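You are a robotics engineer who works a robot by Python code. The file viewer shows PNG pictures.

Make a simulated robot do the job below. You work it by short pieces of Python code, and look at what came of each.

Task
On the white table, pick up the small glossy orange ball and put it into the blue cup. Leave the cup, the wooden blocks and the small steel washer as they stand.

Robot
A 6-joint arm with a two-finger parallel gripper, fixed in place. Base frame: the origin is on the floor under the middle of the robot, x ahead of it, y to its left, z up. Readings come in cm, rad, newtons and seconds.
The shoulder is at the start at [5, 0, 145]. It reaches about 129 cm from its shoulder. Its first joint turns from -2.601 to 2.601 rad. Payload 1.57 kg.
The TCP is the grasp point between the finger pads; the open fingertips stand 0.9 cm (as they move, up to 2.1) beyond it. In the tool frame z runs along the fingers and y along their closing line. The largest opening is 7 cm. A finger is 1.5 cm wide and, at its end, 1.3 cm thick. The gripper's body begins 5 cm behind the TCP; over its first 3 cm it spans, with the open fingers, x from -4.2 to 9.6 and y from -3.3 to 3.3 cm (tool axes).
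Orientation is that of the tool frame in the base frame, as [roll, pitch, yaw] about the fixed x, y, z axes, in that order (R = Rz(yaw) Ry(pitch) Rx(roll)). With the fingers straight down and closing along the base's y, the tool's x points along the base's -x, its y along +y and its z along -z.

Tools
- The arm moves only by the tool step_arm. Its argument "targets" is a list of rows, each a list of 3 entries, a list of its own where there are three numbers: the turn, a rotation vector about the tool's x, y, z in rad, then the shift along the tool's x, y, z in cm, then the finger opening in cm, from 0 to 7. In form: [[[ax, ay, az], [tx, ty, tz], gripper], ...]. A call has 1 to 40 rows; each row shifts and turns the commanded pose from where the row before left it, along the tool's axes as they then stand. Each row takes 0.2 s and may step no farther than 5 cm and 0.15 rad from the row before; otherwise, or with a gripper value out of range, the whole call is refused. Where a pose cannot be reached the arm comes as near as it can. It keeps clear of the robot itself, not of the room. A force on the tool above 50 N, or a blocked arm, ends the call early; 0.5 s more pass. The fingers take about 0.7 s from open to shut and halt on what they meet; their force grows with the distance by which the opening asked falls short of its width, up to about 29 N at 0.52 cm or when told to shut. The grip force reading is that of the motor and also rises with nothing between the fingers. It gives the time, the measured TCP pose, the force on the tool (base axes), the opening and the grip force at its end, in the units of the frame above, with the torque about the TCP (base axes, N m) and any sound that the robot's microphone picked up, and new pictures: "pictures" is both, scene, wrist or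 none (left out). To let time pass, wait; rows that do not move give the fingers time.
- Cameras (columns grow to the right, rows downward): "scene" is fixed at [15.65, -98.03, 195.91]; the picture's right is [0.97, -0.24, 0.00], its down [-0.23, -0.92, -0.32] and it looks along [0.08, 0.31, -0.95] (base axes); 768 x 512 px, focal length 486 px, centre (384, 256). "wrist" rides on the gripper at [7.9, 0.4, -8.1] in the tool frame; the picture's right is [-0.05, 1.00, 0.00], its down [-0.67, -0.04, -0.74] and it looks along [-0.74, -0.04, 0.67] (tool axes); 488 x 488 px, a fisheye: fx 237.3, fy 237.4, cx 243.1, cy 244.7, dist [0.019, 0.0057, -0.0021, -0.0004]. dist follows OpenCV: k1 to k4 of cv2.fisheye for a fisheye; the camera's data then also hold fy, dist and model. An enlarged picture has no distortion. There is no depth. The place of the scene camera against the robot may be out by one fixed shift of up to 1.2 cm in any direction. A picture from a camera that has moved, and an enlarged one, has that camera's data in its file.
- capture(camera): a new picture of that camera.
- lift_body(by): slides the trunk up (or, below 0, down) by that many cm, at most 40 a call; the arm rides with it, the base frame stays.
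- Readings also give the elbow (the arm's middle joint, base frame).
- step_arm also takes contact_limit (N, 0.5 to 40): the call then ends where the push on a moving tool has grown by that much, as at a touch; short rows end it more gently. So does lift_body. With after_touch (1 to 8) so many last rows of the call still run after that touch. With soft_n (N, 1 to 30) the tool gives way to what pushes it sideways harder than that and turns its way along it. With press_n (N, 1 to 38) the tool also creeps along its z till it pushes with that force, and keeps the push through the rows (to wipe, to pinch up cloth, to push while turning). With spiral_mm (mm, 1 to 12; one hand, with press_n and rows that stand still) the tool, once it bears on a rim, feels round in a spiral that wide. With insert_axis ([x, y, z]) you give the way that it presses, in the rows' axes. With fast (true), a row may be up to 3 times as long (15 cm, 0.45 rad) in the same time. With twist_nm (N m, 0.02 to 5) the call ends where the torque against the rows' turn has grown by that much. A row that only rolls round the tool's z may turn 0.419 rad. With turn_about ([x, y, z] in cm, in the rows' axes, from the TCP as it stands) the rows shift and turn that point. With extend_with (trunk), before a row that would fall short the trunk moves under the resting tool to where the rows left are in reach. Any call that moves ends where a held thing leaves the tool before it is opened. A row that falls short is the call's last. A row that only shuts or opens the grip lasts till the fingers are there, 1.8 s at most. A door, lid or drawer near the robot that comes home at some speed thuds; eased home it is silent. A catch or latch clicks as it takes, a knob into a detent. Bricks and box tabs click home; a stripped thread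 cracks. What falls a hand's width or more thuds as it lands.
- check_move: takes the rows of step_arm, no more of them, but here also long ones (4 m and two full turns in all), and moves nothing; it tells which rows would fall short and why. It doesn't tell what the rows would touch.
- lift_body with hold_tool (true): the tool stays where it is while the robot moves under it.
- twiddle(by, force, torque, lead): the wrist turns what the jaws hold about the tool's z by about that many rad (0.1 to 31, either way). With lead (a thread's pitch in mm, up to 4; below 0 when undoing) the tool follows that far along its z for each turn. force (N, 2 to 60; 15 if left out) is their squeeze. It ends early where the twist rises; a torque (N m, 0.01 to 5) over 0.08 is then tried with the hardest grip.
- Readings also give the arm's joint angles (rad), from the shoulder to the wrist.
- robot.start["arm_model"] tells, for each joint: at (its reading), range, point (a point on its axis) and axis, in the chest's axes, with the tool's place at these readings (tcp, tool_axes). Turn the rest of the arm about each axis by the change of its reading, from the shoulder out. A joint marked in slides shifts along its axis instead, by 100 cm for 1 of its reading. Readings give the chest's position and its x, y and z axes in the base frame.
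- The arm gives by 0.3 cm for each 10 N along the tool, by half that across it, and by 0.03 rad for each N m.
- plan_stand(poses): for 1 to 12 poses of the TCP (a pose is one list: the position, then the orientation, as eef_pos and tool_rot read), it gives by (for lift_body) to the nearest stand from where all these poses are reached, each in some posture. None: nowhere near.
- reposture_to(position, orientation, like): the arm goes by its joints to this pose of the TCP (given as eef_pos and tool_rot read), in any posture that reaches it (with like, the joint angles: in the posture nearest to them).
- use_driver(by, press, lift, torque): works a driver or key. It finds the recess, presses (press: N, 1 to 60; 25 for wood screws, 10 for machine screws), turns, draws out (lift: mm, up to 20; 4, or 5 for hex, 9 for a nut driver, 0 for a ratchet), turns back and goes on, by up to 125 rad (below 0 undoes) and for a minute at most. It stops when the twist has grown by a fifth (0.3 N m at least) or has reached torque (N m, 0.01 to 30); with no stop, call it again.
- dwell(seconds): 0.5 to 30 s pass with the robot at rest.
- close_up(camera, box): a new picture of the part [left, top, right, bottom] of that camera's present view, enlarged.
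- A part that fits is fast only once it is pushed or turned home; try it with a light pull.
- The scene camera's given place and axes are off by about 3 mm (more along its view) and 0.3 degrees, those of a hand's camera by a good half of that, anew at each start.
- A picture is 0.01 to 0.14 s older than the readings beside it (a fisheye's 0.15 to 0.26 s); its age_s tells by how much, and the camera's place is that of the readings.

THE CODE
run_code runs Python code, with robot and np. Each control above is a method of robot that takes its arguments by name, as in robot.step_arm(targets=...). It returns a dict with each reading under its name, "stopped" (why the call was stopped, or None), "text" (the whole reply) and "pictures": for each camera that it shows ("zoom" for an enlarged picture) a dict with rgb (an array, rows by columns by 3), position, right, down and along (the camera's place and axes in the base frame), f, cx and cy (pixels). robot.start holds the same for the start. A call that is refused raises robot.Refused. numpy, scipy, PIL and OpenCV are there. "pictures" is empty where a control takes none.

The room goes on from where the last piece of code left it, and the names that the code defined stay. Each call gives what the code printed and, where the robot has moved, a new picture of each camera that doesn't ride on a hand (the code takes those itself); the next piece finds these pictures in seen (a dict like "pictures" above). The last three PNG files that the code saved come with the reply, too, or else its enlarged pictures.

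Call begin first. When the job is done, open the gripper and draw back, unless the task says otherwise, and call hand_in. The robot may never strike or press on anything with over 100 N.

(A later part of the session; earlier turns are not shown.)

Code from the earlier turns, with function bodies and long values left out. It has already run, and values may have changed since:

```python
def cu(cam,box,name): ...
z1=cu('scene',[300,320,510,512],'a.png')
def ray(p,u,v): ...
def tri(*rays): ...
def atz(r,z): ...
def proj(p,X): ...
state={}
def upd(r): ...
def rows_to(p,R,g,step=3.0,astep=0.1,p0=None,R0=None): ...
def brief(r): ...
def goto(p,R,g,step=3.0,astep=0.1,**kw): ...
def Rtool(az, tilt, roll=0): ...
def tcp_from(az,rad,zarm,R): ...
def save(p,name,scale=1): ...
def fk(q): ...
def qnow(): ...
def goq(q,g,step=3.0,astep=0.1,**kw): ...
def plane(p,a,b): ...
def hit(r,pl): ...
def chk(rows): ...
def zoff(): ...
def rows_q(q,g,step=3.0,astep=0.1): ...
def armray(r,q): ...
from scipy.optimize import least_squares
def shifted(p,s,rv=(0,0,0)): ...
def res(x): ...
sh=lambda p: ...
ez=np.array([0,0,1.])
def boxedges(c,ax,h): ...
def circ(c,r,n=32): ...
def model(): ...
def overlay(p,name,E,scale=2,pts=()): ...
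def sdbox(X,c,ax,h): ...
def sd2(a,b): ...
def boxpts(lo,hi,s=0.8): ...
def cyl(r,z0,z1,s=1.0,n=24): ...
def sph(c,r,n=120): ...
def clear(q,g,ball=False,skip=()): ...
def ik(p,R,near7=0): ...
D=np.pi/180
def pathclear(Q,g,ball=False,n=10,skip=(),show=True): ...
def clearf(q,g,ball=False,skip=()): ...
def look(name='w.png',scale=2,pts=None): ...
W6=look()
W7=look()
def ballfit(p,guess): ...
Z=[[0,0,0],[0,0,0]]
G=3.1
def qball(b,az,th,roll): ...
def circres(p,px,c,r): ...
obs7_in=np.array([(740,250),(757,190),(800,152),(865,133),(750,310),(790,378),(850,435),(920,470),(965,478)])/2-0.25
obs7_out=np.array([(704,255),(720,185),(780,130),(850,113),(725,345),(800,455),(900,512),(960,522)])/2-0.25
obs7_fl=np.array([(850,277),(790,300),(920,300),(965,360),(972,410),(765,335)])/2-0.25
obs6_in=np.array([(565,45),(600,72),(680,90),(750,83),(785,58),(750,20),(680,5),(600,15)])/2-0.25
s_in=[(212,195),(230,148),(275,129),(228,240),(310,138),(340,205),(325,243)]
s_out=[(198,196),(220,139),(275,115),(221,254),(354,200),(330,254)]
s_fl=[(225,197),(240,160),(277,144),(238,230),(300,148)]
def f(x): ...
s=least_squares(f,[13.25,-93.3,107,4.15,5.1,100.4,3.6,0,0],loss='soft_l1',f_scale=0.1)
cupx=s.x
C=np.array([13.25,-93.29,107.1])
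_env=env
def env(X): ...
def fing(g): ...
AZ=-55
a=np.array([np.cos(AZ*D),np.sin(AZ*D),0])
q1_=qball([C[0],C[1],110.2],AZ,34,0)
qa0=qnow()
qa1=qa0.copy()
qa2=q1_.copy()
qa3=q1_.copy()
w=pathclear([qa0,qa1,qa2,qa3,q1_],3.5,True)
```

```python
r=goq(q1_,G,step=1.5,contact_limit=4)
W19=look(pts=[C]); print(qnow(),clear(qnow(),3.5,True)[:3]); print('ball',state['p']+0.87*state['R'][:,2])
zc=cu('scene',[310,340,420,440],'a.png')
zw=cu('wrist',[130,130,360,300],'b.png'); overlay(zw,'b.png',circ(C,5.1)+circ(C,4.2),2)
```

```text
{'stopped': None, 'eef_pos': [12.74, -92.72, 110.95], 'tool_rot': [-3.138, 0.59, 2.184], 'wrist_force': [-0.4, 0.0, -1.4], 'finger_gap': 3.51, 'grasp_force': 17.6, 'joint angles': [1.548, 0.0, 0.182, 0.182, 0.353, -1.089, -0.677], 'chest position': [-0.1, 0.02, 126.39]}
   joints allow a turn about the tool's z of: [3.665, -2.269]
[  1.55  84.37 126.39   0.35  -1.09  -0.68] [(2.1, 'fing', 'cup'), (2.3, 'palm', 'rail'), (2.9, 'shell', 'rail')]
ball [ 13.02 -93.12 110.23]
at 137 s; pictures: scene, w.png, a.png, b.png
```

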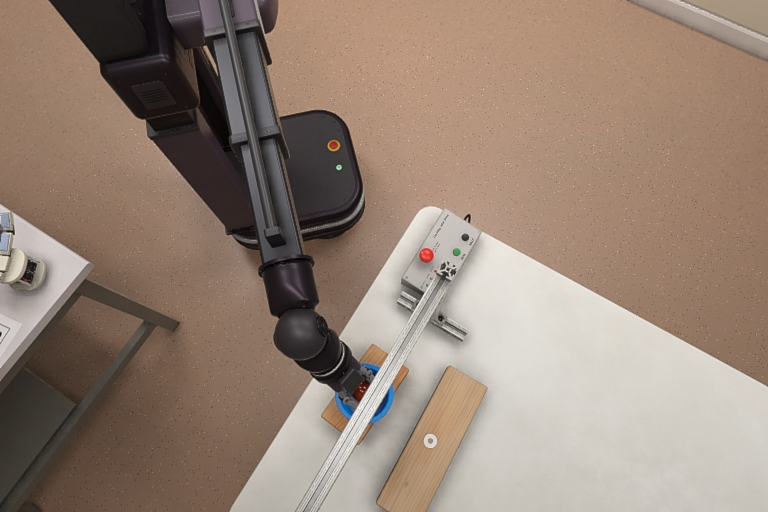

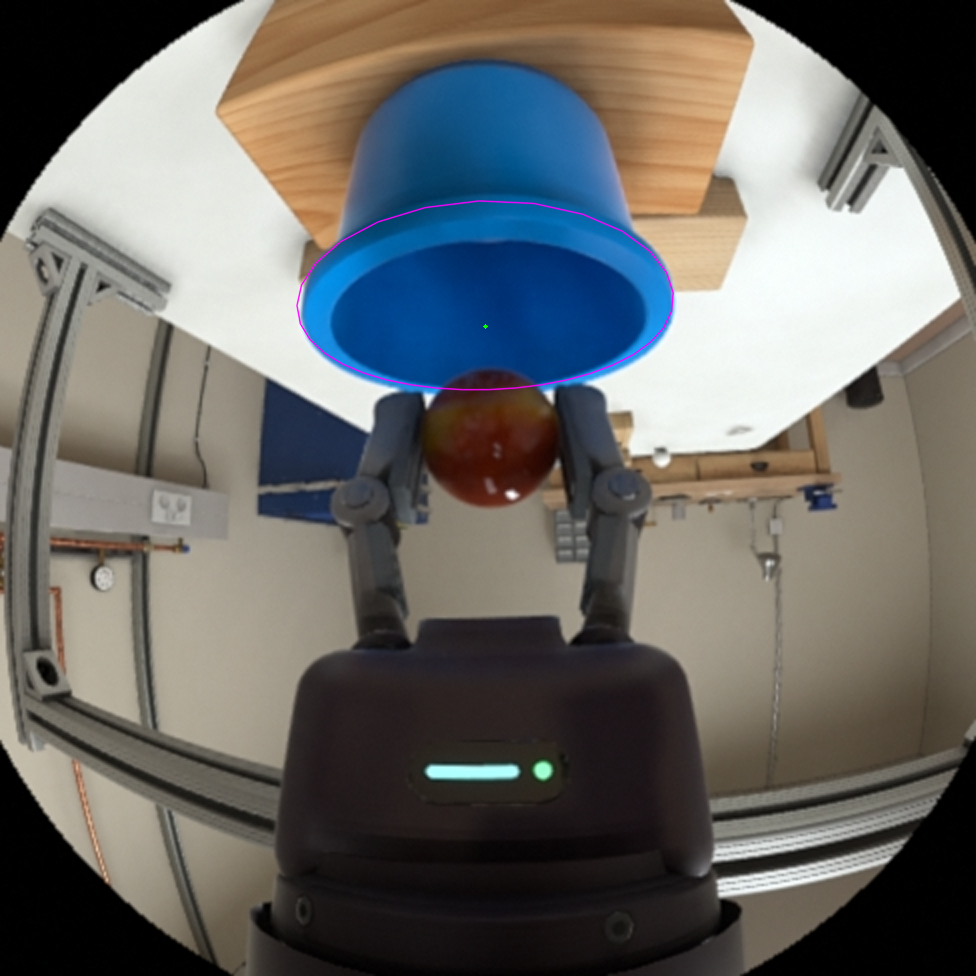

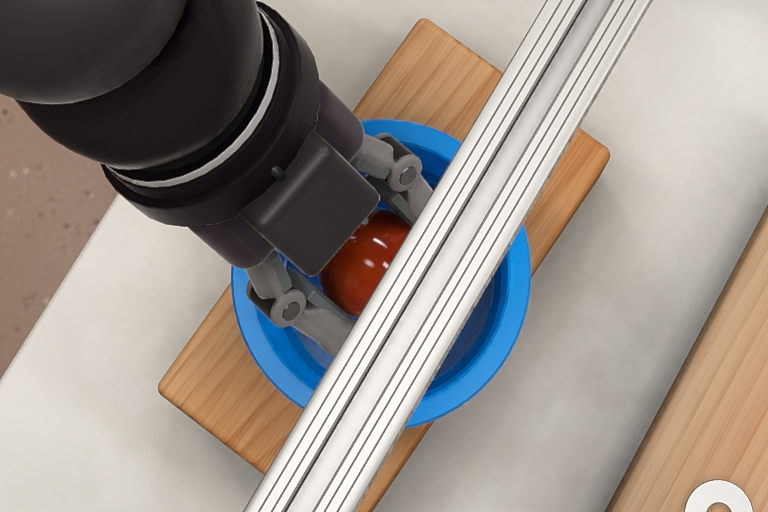

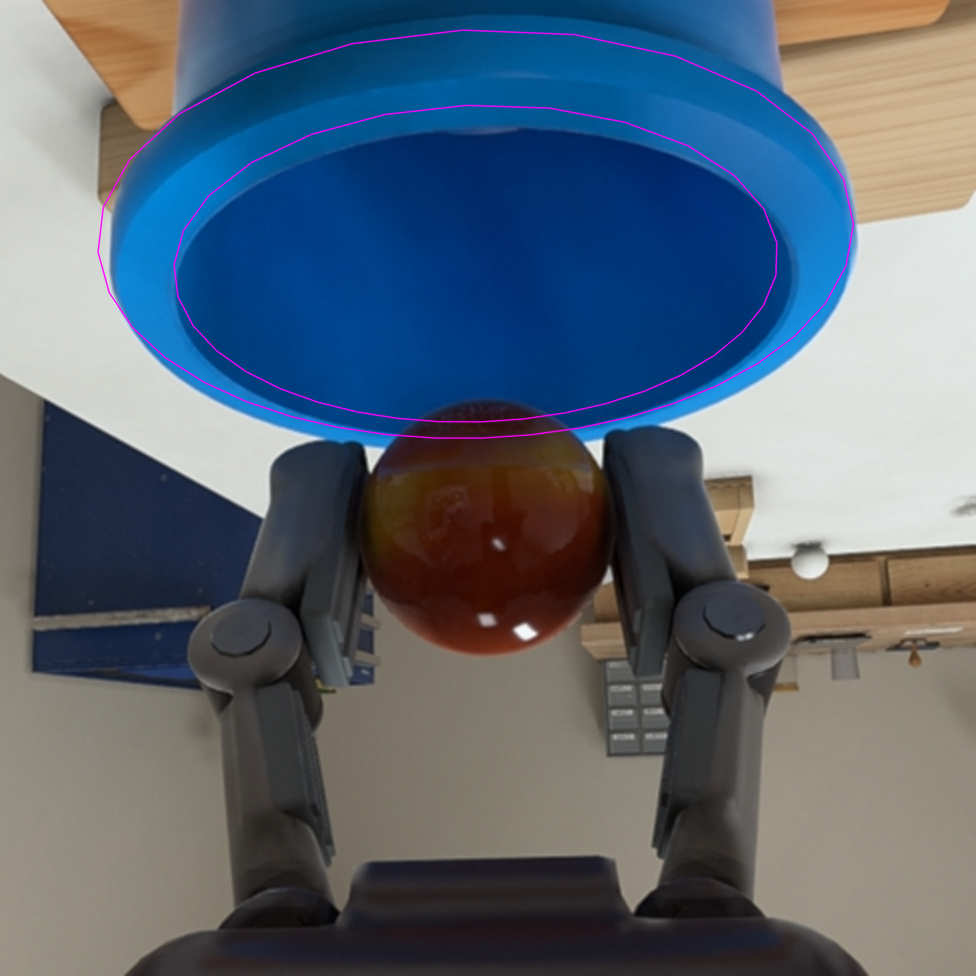

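```python
def ballpos(): return state['p']+0.87*state['R'][:,2]
def place(xy,th,g,**kw):
    # at the present trunk height, put the ball over xy, allowing for the model's offset against the readings
    off=state['p']-fk(qnow())[0]
    q=qball([xy[0]-off[0],xy[1]-off[1],0],AZ,th,0); q[2]=qnow()[2]
    w=pathclear([qnow(),q],3.5,g<3.5)
    if w<0.3: print('too tight'); return None
    return goq(q,g,step=0.7,astep=0.03,contact_limit=3,**kw)
r=upd(robot.lift_body(by=-2.2,contact_limit=3)); brief(r); print(ballpos())
T=C[:2]+0.45*a[:2]
if not r['stopped']: r=place(T,23,G)
W20=look(pts=[C]); print(qnow(),clear(qnow(),3.5,True)[:3]); print('ball',ballpos(),T,'lateral',(ballpos()-C)@np.cross(ez,a))
zc=cu('scene',[310,340,420,440],'a.png')
```

```text
{'stopped': None, 'eef_pos': [12.88, -92.88, 108.59], 'tool_rot': [-3.138, 0.592, 2.184], 'wrist_force': [0.4, 0.8, -1.2], 'finger_gap': 3.51, 'grasp_force': 17.6, 'joint angles': [1.548, 0.0, 0.183, 0.182, 0.353, -1.087, -0.677], 'chest position': [-0.09, -0.06, 124.32]}
[ 13.16 -93.28 107.87]
  -> [  1.52  87.61 124.32   0.22  -1.23  -0.6 ] [ 13.2  -93.48 107.22] ((0.5, 'fing', 'cup'), np.float64(1.0))
{'stopped': None, 'eef_pos': [13.22, -93.34, 107.05], 'tool_rot': [3.138, 0.396, 2.181], 'wrist_force': [0.6, 0.8, -0.6], 'finger_gap': 3.51, 'grasp_force': 18.1, 'joint angles': [1.524, 0.0, 0.199, 0.197, 0.223, -1.241, -0.602], 'chest position': [-0.09, -0.05, 124.34]}
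   joints allow a turn about the tool's z of: [3.491, -2.269]
[  1.52  87.57 124.34   0.22  -1.24  -0.6 ] [(0.7, 'fing', 'cup'), (2.0, 'shell', 'rail'), (2.2, 'ball', 'cup')]
ball [ 13.42 -93.61 106.24] [ 13.51 -93.66] lateral -0.04947979901180985
at 141 s; pictures: scene, w.png, a.png
```

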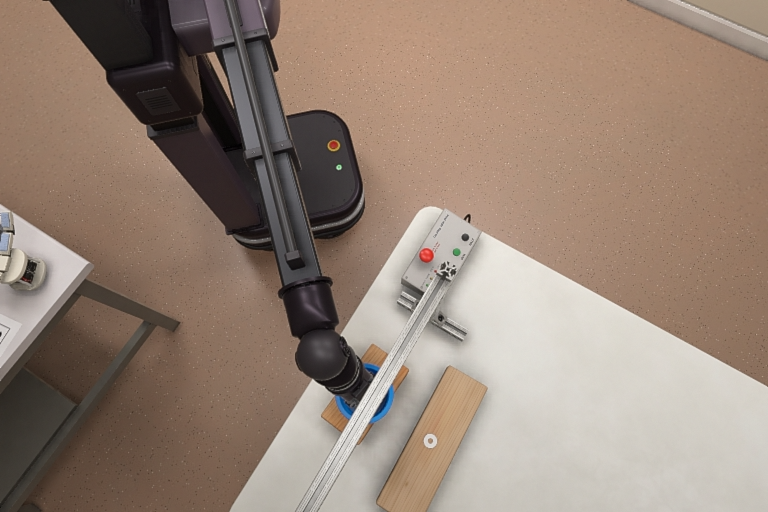

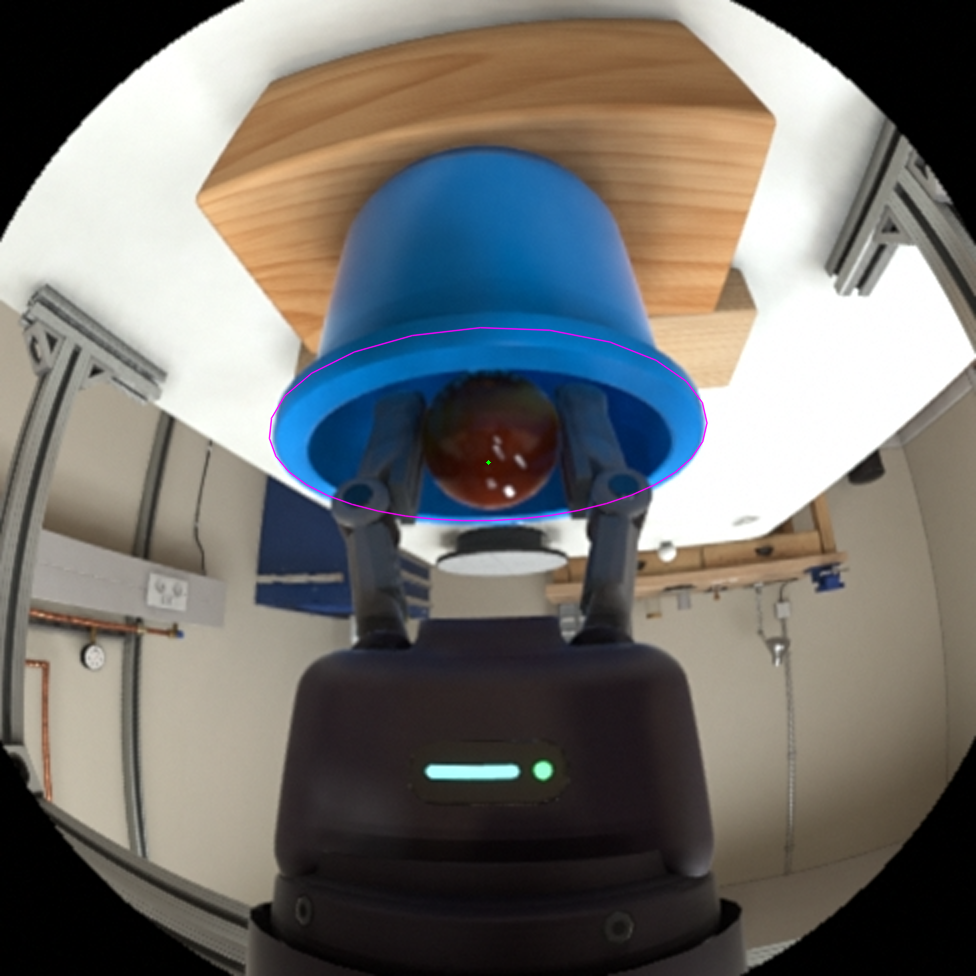

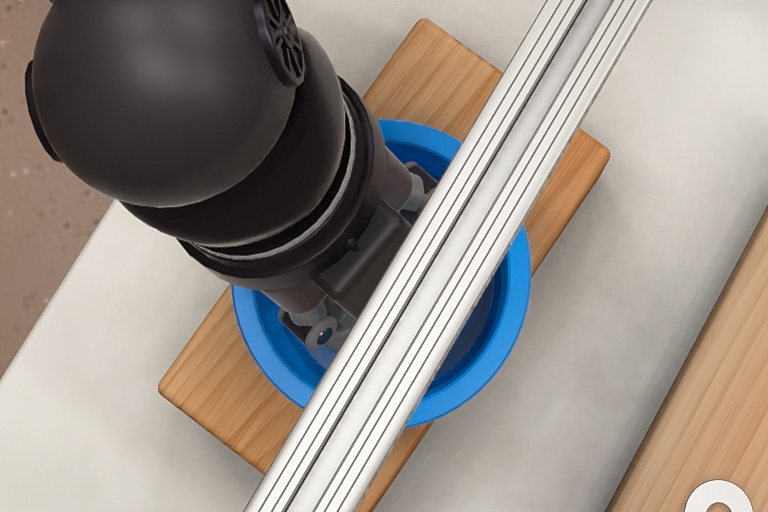

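```python
print(clear(qnow()+[0,0,-2.5,0,0,0],3.5,True)[:4])
r=upd(robot.lift_body(by=-2.5,contact_limit=3)); brief(r); print(ballpos())
W21=look(pts=[C]); brief(state['r']); print(clear(qnow(),3.95,True)[:3],'lateral',(ballpos()-C)@np.cross(ez,a))
zc=cu('scene',[310,340,420,440],'a.png')
```

```text
[(0.3, 'fing', 'cup'), (1.2, 'palm', 'cup'), (1.6, 'ball', 'cup'), (2.3, 'ball', 'tall')]
{'stopped': None, 'eef_pos': [13.25, -93.32, 104.44], 'tool_rot': [3.136, 0.399, 2.179], 'wrist_force': [0.9, 0.4, -0.7], 'finger_gap': 3.51, 'grasp_force': 18.1, 'joint angles': [1.524, 0.0, 0.199, 0.197, 0.225, -1.241, -0.6], 'chest position': [-0.17, -0.03, 121.68]}
[ 13.45 -93.59 103.64]
{'stopped': None, 'eef_pos': [13.26, -93.32, 104.46], 'tool_rot': [3.136, 0.399, 2.179], 'wrist_force': [0.6, -0.3, 0.4], 'finger_gap': 3.51, 'grasp_force': 18.5, 'joint angles': [1.524, 0.0, 0.199, 0.197, 0.225, -1.241, -0.6], 'chest position': [-0.16, -0.03, 121.69]}
   mean force: [-0.12, -0.27, -0.26]
[(0.1, 'fing', 'cup'), (1.1, 'palm', 'cup'), (1.4, 'ball', 'cup')] lateral -0.005049780405790065
at 143 s; pictures: scene, w.png, a.png
```

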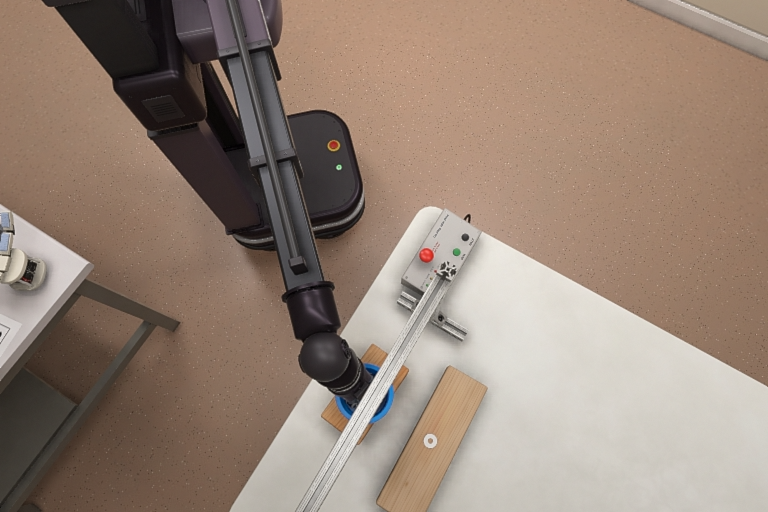

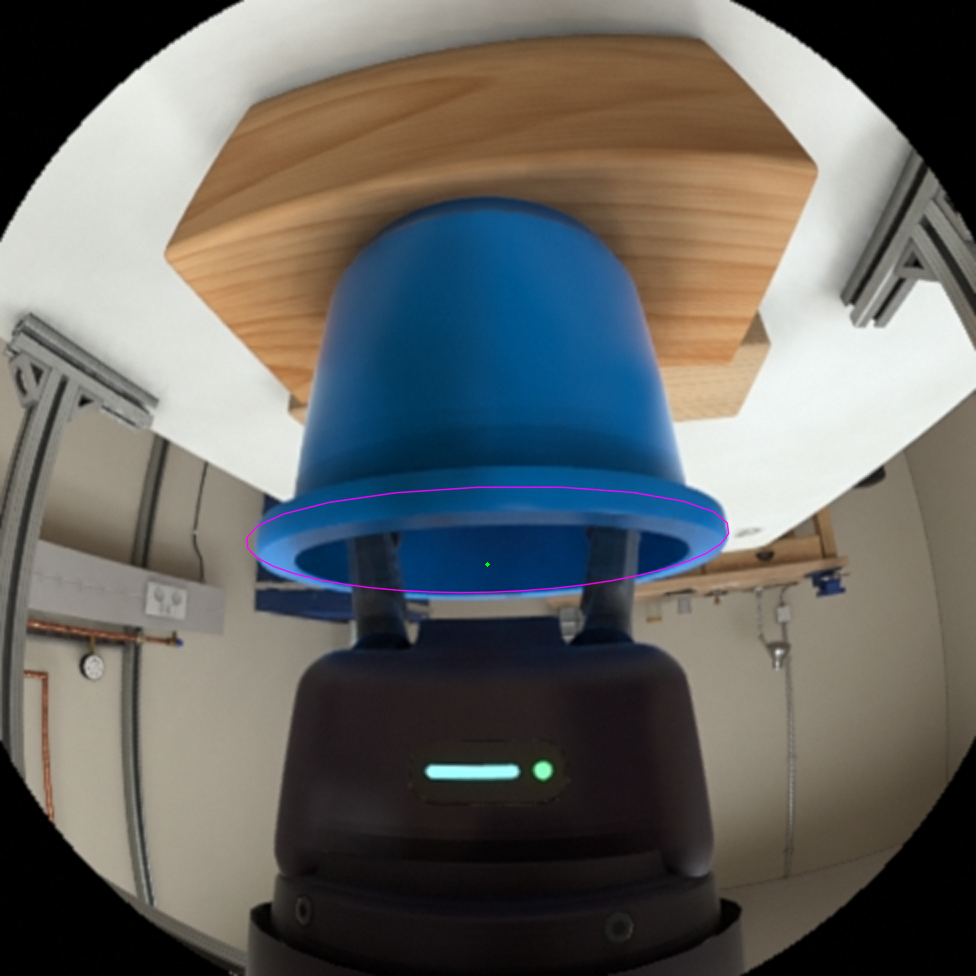

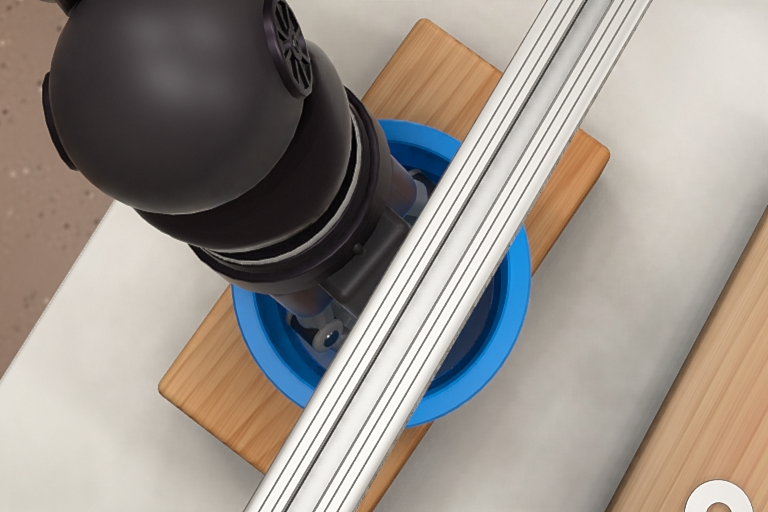

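```python
G2=3.95
r=upd(robot.step_arm(targets=[Z+[G2]]*4)); brief(r)
r=upd(robot.dwell(seconds=1.5)); brief(r)
r=upd(robot.lift_body(by=2.5,contact_limit=3)); brief(r)
W22=look(pts=[C])
zc=cu('scene',[310,340,420,440],'a.png')
```

```text
{'stopped': None, 'eef_pos': [13.24, -93.32, 104.46], 'tool_rot': [3.138, 0.396, 2.18], 'wrist_force': [-1.0, 0.0, -0.2], 'finger_gap': 3.95, 'grasp_force': 0.1, 'joint angles': [1.524, 0.0, 0.199, 0.197, 0.225, -1.241, -0.6], 'chest position': [-0.17, -0.03, 121.69]}
   mean force: [0.15, -0.15, -0.05]
   joints allow a turn about the tool's z of: [3.491, -2.269]
{'stopped': None, 'eef_pos': [13.24, -93.32, 104.46], 'tool_rot': [3.138, 0.396, 2.18], 'wrist_force': [-0.1, 0.7, 1.3], 'finger_gap': 3.95, 'grasp_force': 0.1, 'joint angles': [1.524, 0.0, 0.199, 0.197, 0.225, -1.241, -0.6], 'chest position': [-0.17, -0.03, 121.69]}
   mean force: [-0.04, 0.26, -0.1]
{'stopped': None, 'eef_pos': [13.25, -93.26, 107.05], 'tool_rot': [3.136, 0.395, 2.18], 'wrist_force': [0.3, -0.2, 0.5], 'finger_gap': 3.95, 'grasp_force': 0.0, 'joint angles': [1.525, 0.0, 0.199, 0.197, 0.225, -1.241, -0.602], 'chest position': [-0.01, 0.03, 124.21]}
at 149 s; pictures: scene, w.png, a.png
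```

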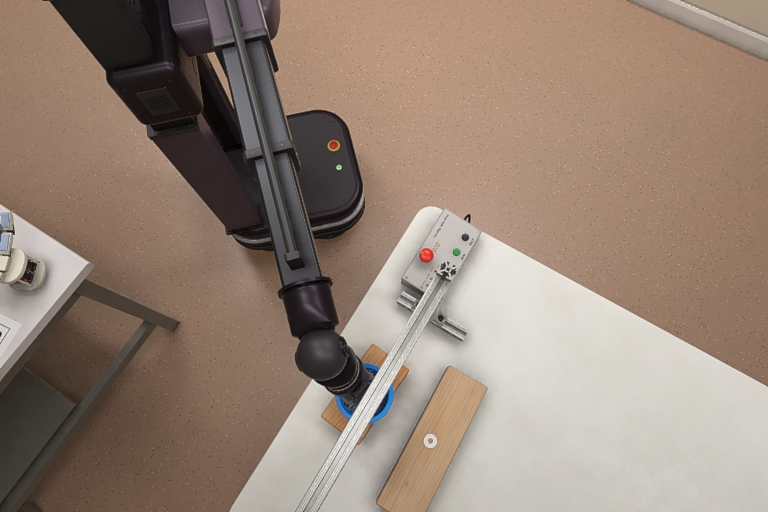

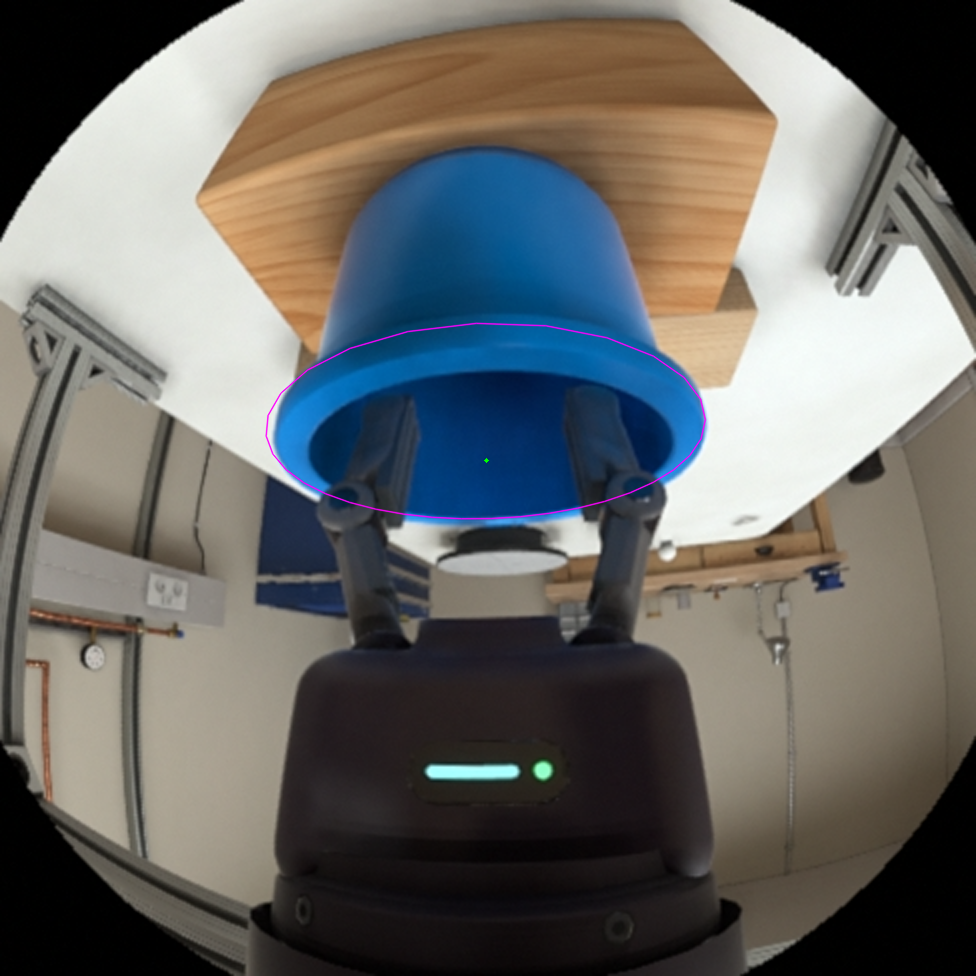

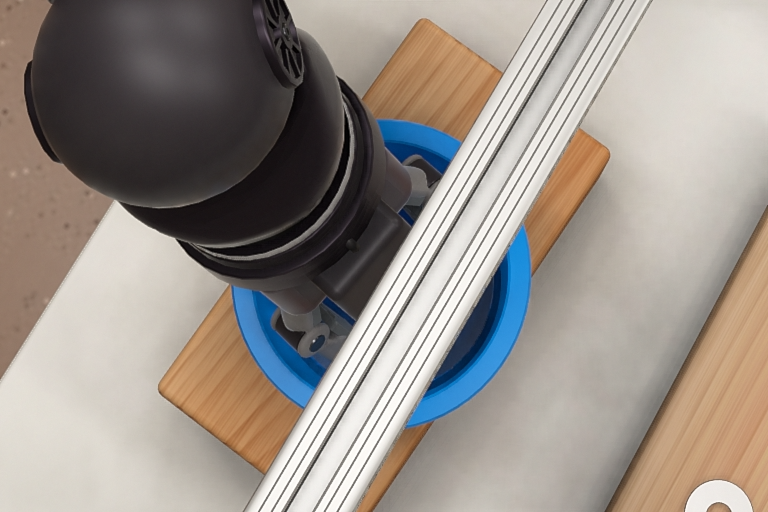

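```python
r=place(C[:2],34,G2)
if r and not r['stopped']:
    r=upd(robot.lift_body(by=2.2,contact_limit=3)); brief(r)
    q=qnow(); q2=q.copy(); q2[1]=66
    if not r['stopped'] and pathclear([q,q2],3.95,n=15)>1:
        r=goq(q2,G2,step=2,contact_limit=4)
        r=upd(robot.step_arm(targets=[Z+[7]])); brief(r)
zc=cu('scene',[300,320,510,512],'a.png')
zc=cu('scene',[325,360,405,430],'b.png')
```

```text
-> [  1.55  84.45 124.19   0.36  -1.09  -0.68] [ 12.89 -92.96 108.79] ((0.6, 'fing', 'cup'), np.float64(0.0))
{'stopped': None, 'eef_pos': [12.99, -92.9, 108.78], 'tool_rot': [3.141, 0.594, 2.184], 'wrist_force': [0.8, 0.8, 0.0], 'finger_gap': 3.95, 'grasp_force': 0.0, 'joint angles': [1.546, 0.0, 0.183, 0.182, 0.358, -1.086, -0.677], 'chest position': [-0.01, 0.03, 124.19]}
   joints allow a turn about the tool's z of: [3.665, -2.269]
{'stopped': None, 'eef_pos': [13.02, -93.03, 110.92], 'tool_rot': [3.141, 0.594, 2.184], 'wrist_force': [0.2, 0.2, 0.0], 'finger_gap': 3.95, 'grasp_force': 0.0, 'joint angles': [1.546, 0.0, 0.183, 0.182, 0.358, -1.086, -0.675], 'chest position': [0.05, -0.03, 126.42]}
  -> [  1.55  66.   126.42   0.36  -1.09  -0.68] [ 12.57 -74.51 111.02] ((1.9, 'fing', 'cup'), np.float64(0.07))
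{'stopped': None, 'eef_pos': [12.61, -74.45, 110.95], 'tool_rot': [3.141, 0.593, 2.181], 'wrist_force': [0.0, 0.5, 0.2], 'finger_gap': 3.95, 'grasp_force': 0.0, 'joint angles': [1.546, 0.0, 0.091, 0.089, 0.358, -1.086, -0.675], 'chest position': [0.02, -0.07, 126.41]}
   joints allow a turn about the tool's z of: [3.665, -2.269]
{'stopped': None, 'eef_pos': [12.58, -74.46, 110.94], 'tool_rot': [3.141, 0.593, 2.181], 'wrist_force': [-0.5, 1.0, -0.1], 'finger_gap': 6.95, 'grasp_force': 0.1, 'joint angles': [1.546, 0.0, 0.091, 0.089, 0.358, -1.086, -0.675], 'chest position': [0.02, -0.07, 126.41]}
   mean force: [-0.15, 0.01, 0.25]
   joints allow a turn about the tool's z of: [3.665, -2.269]
at 161 s; pictures: scene, a.png, b.png
```

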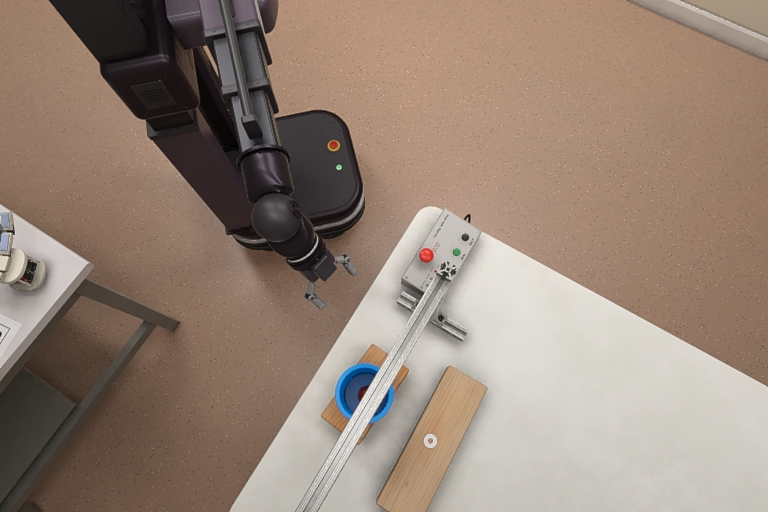

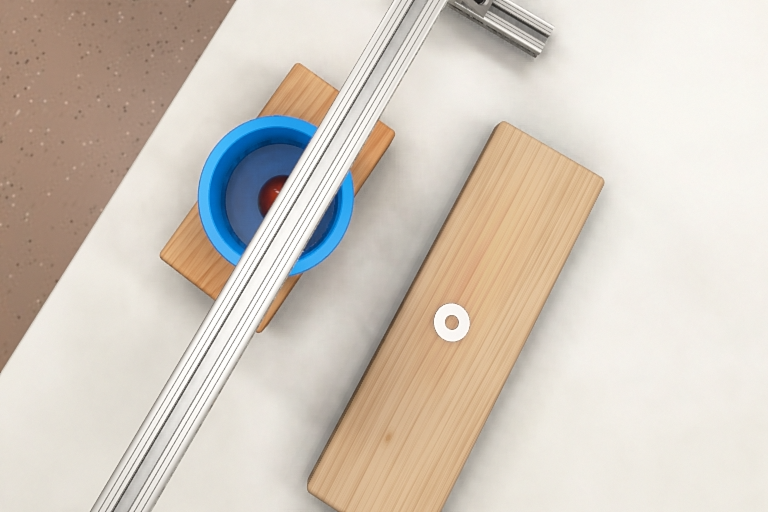

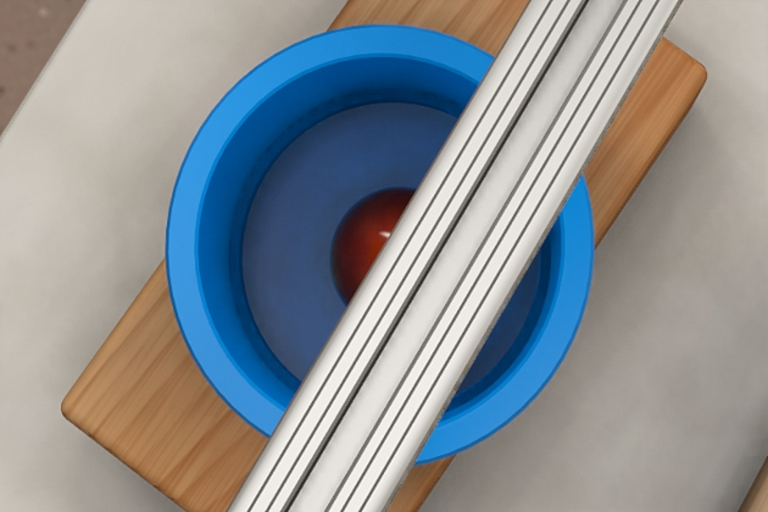

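```python
q=qnow(); q[1]=54
r=goq(q,7)
r=upd(robot.dwell(seconds=2)); brief(r)
zc2=cu('scene',[300,320,510,512],'a.png')
```

```text
{'stopped': None, 'eef_pos': [12.35, -62.56, 110.97], 'tool_rot': [-3.14, 0.595, 2.183], 'wrist_force': [-0.6, -0.1, -0.1], 'finger_gap': 6.95, 'grasp_force': 0.2, 'joint angles': [1.546, 0.0, 0.031, 0.03, 0.358, -1.084, -0.677], 'chest position': [0.03, -0.08, 126.41]}
   joints allow a turn about the tool's z of: [3.665, -2.269]
{'stopped': None, 'eef_pos': [12.34, -62.61, 110.96], 'tool_rot': [-3.141, 0.596, 2.182], 'wrist_force': [-0.6, 1.0, -0.4], 'finger_gap': 6.95, 'grasp_force': 0.2, 'joint angles': [1.546, 0.0, 0.031, 0.03, 0.358, -1.086, -0.677], 'chest position': [0.02, -0.07, 126.41]}
   mean force: [0.05, -0.06, 0.02]
at 164 s; pictures: scene, a.png
```

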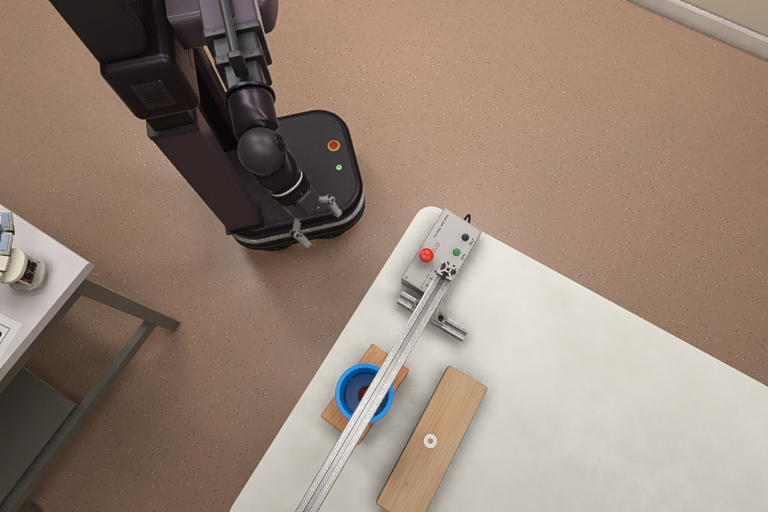

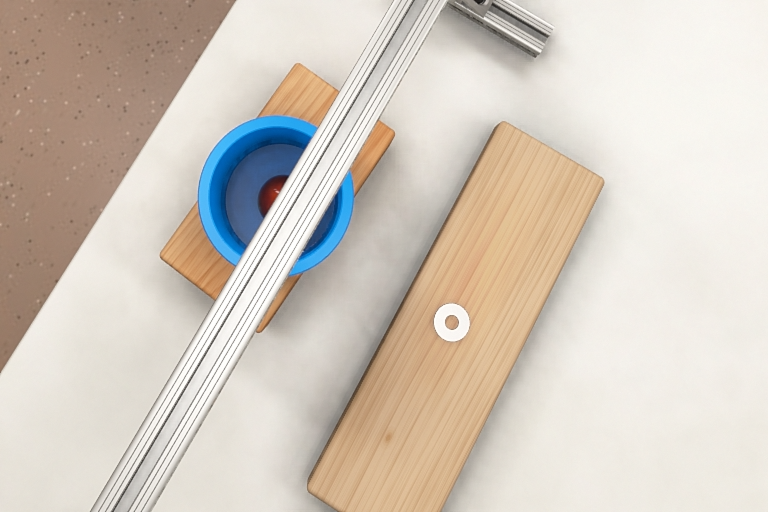

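Request:
hand_in()

```text
Handed in.
```

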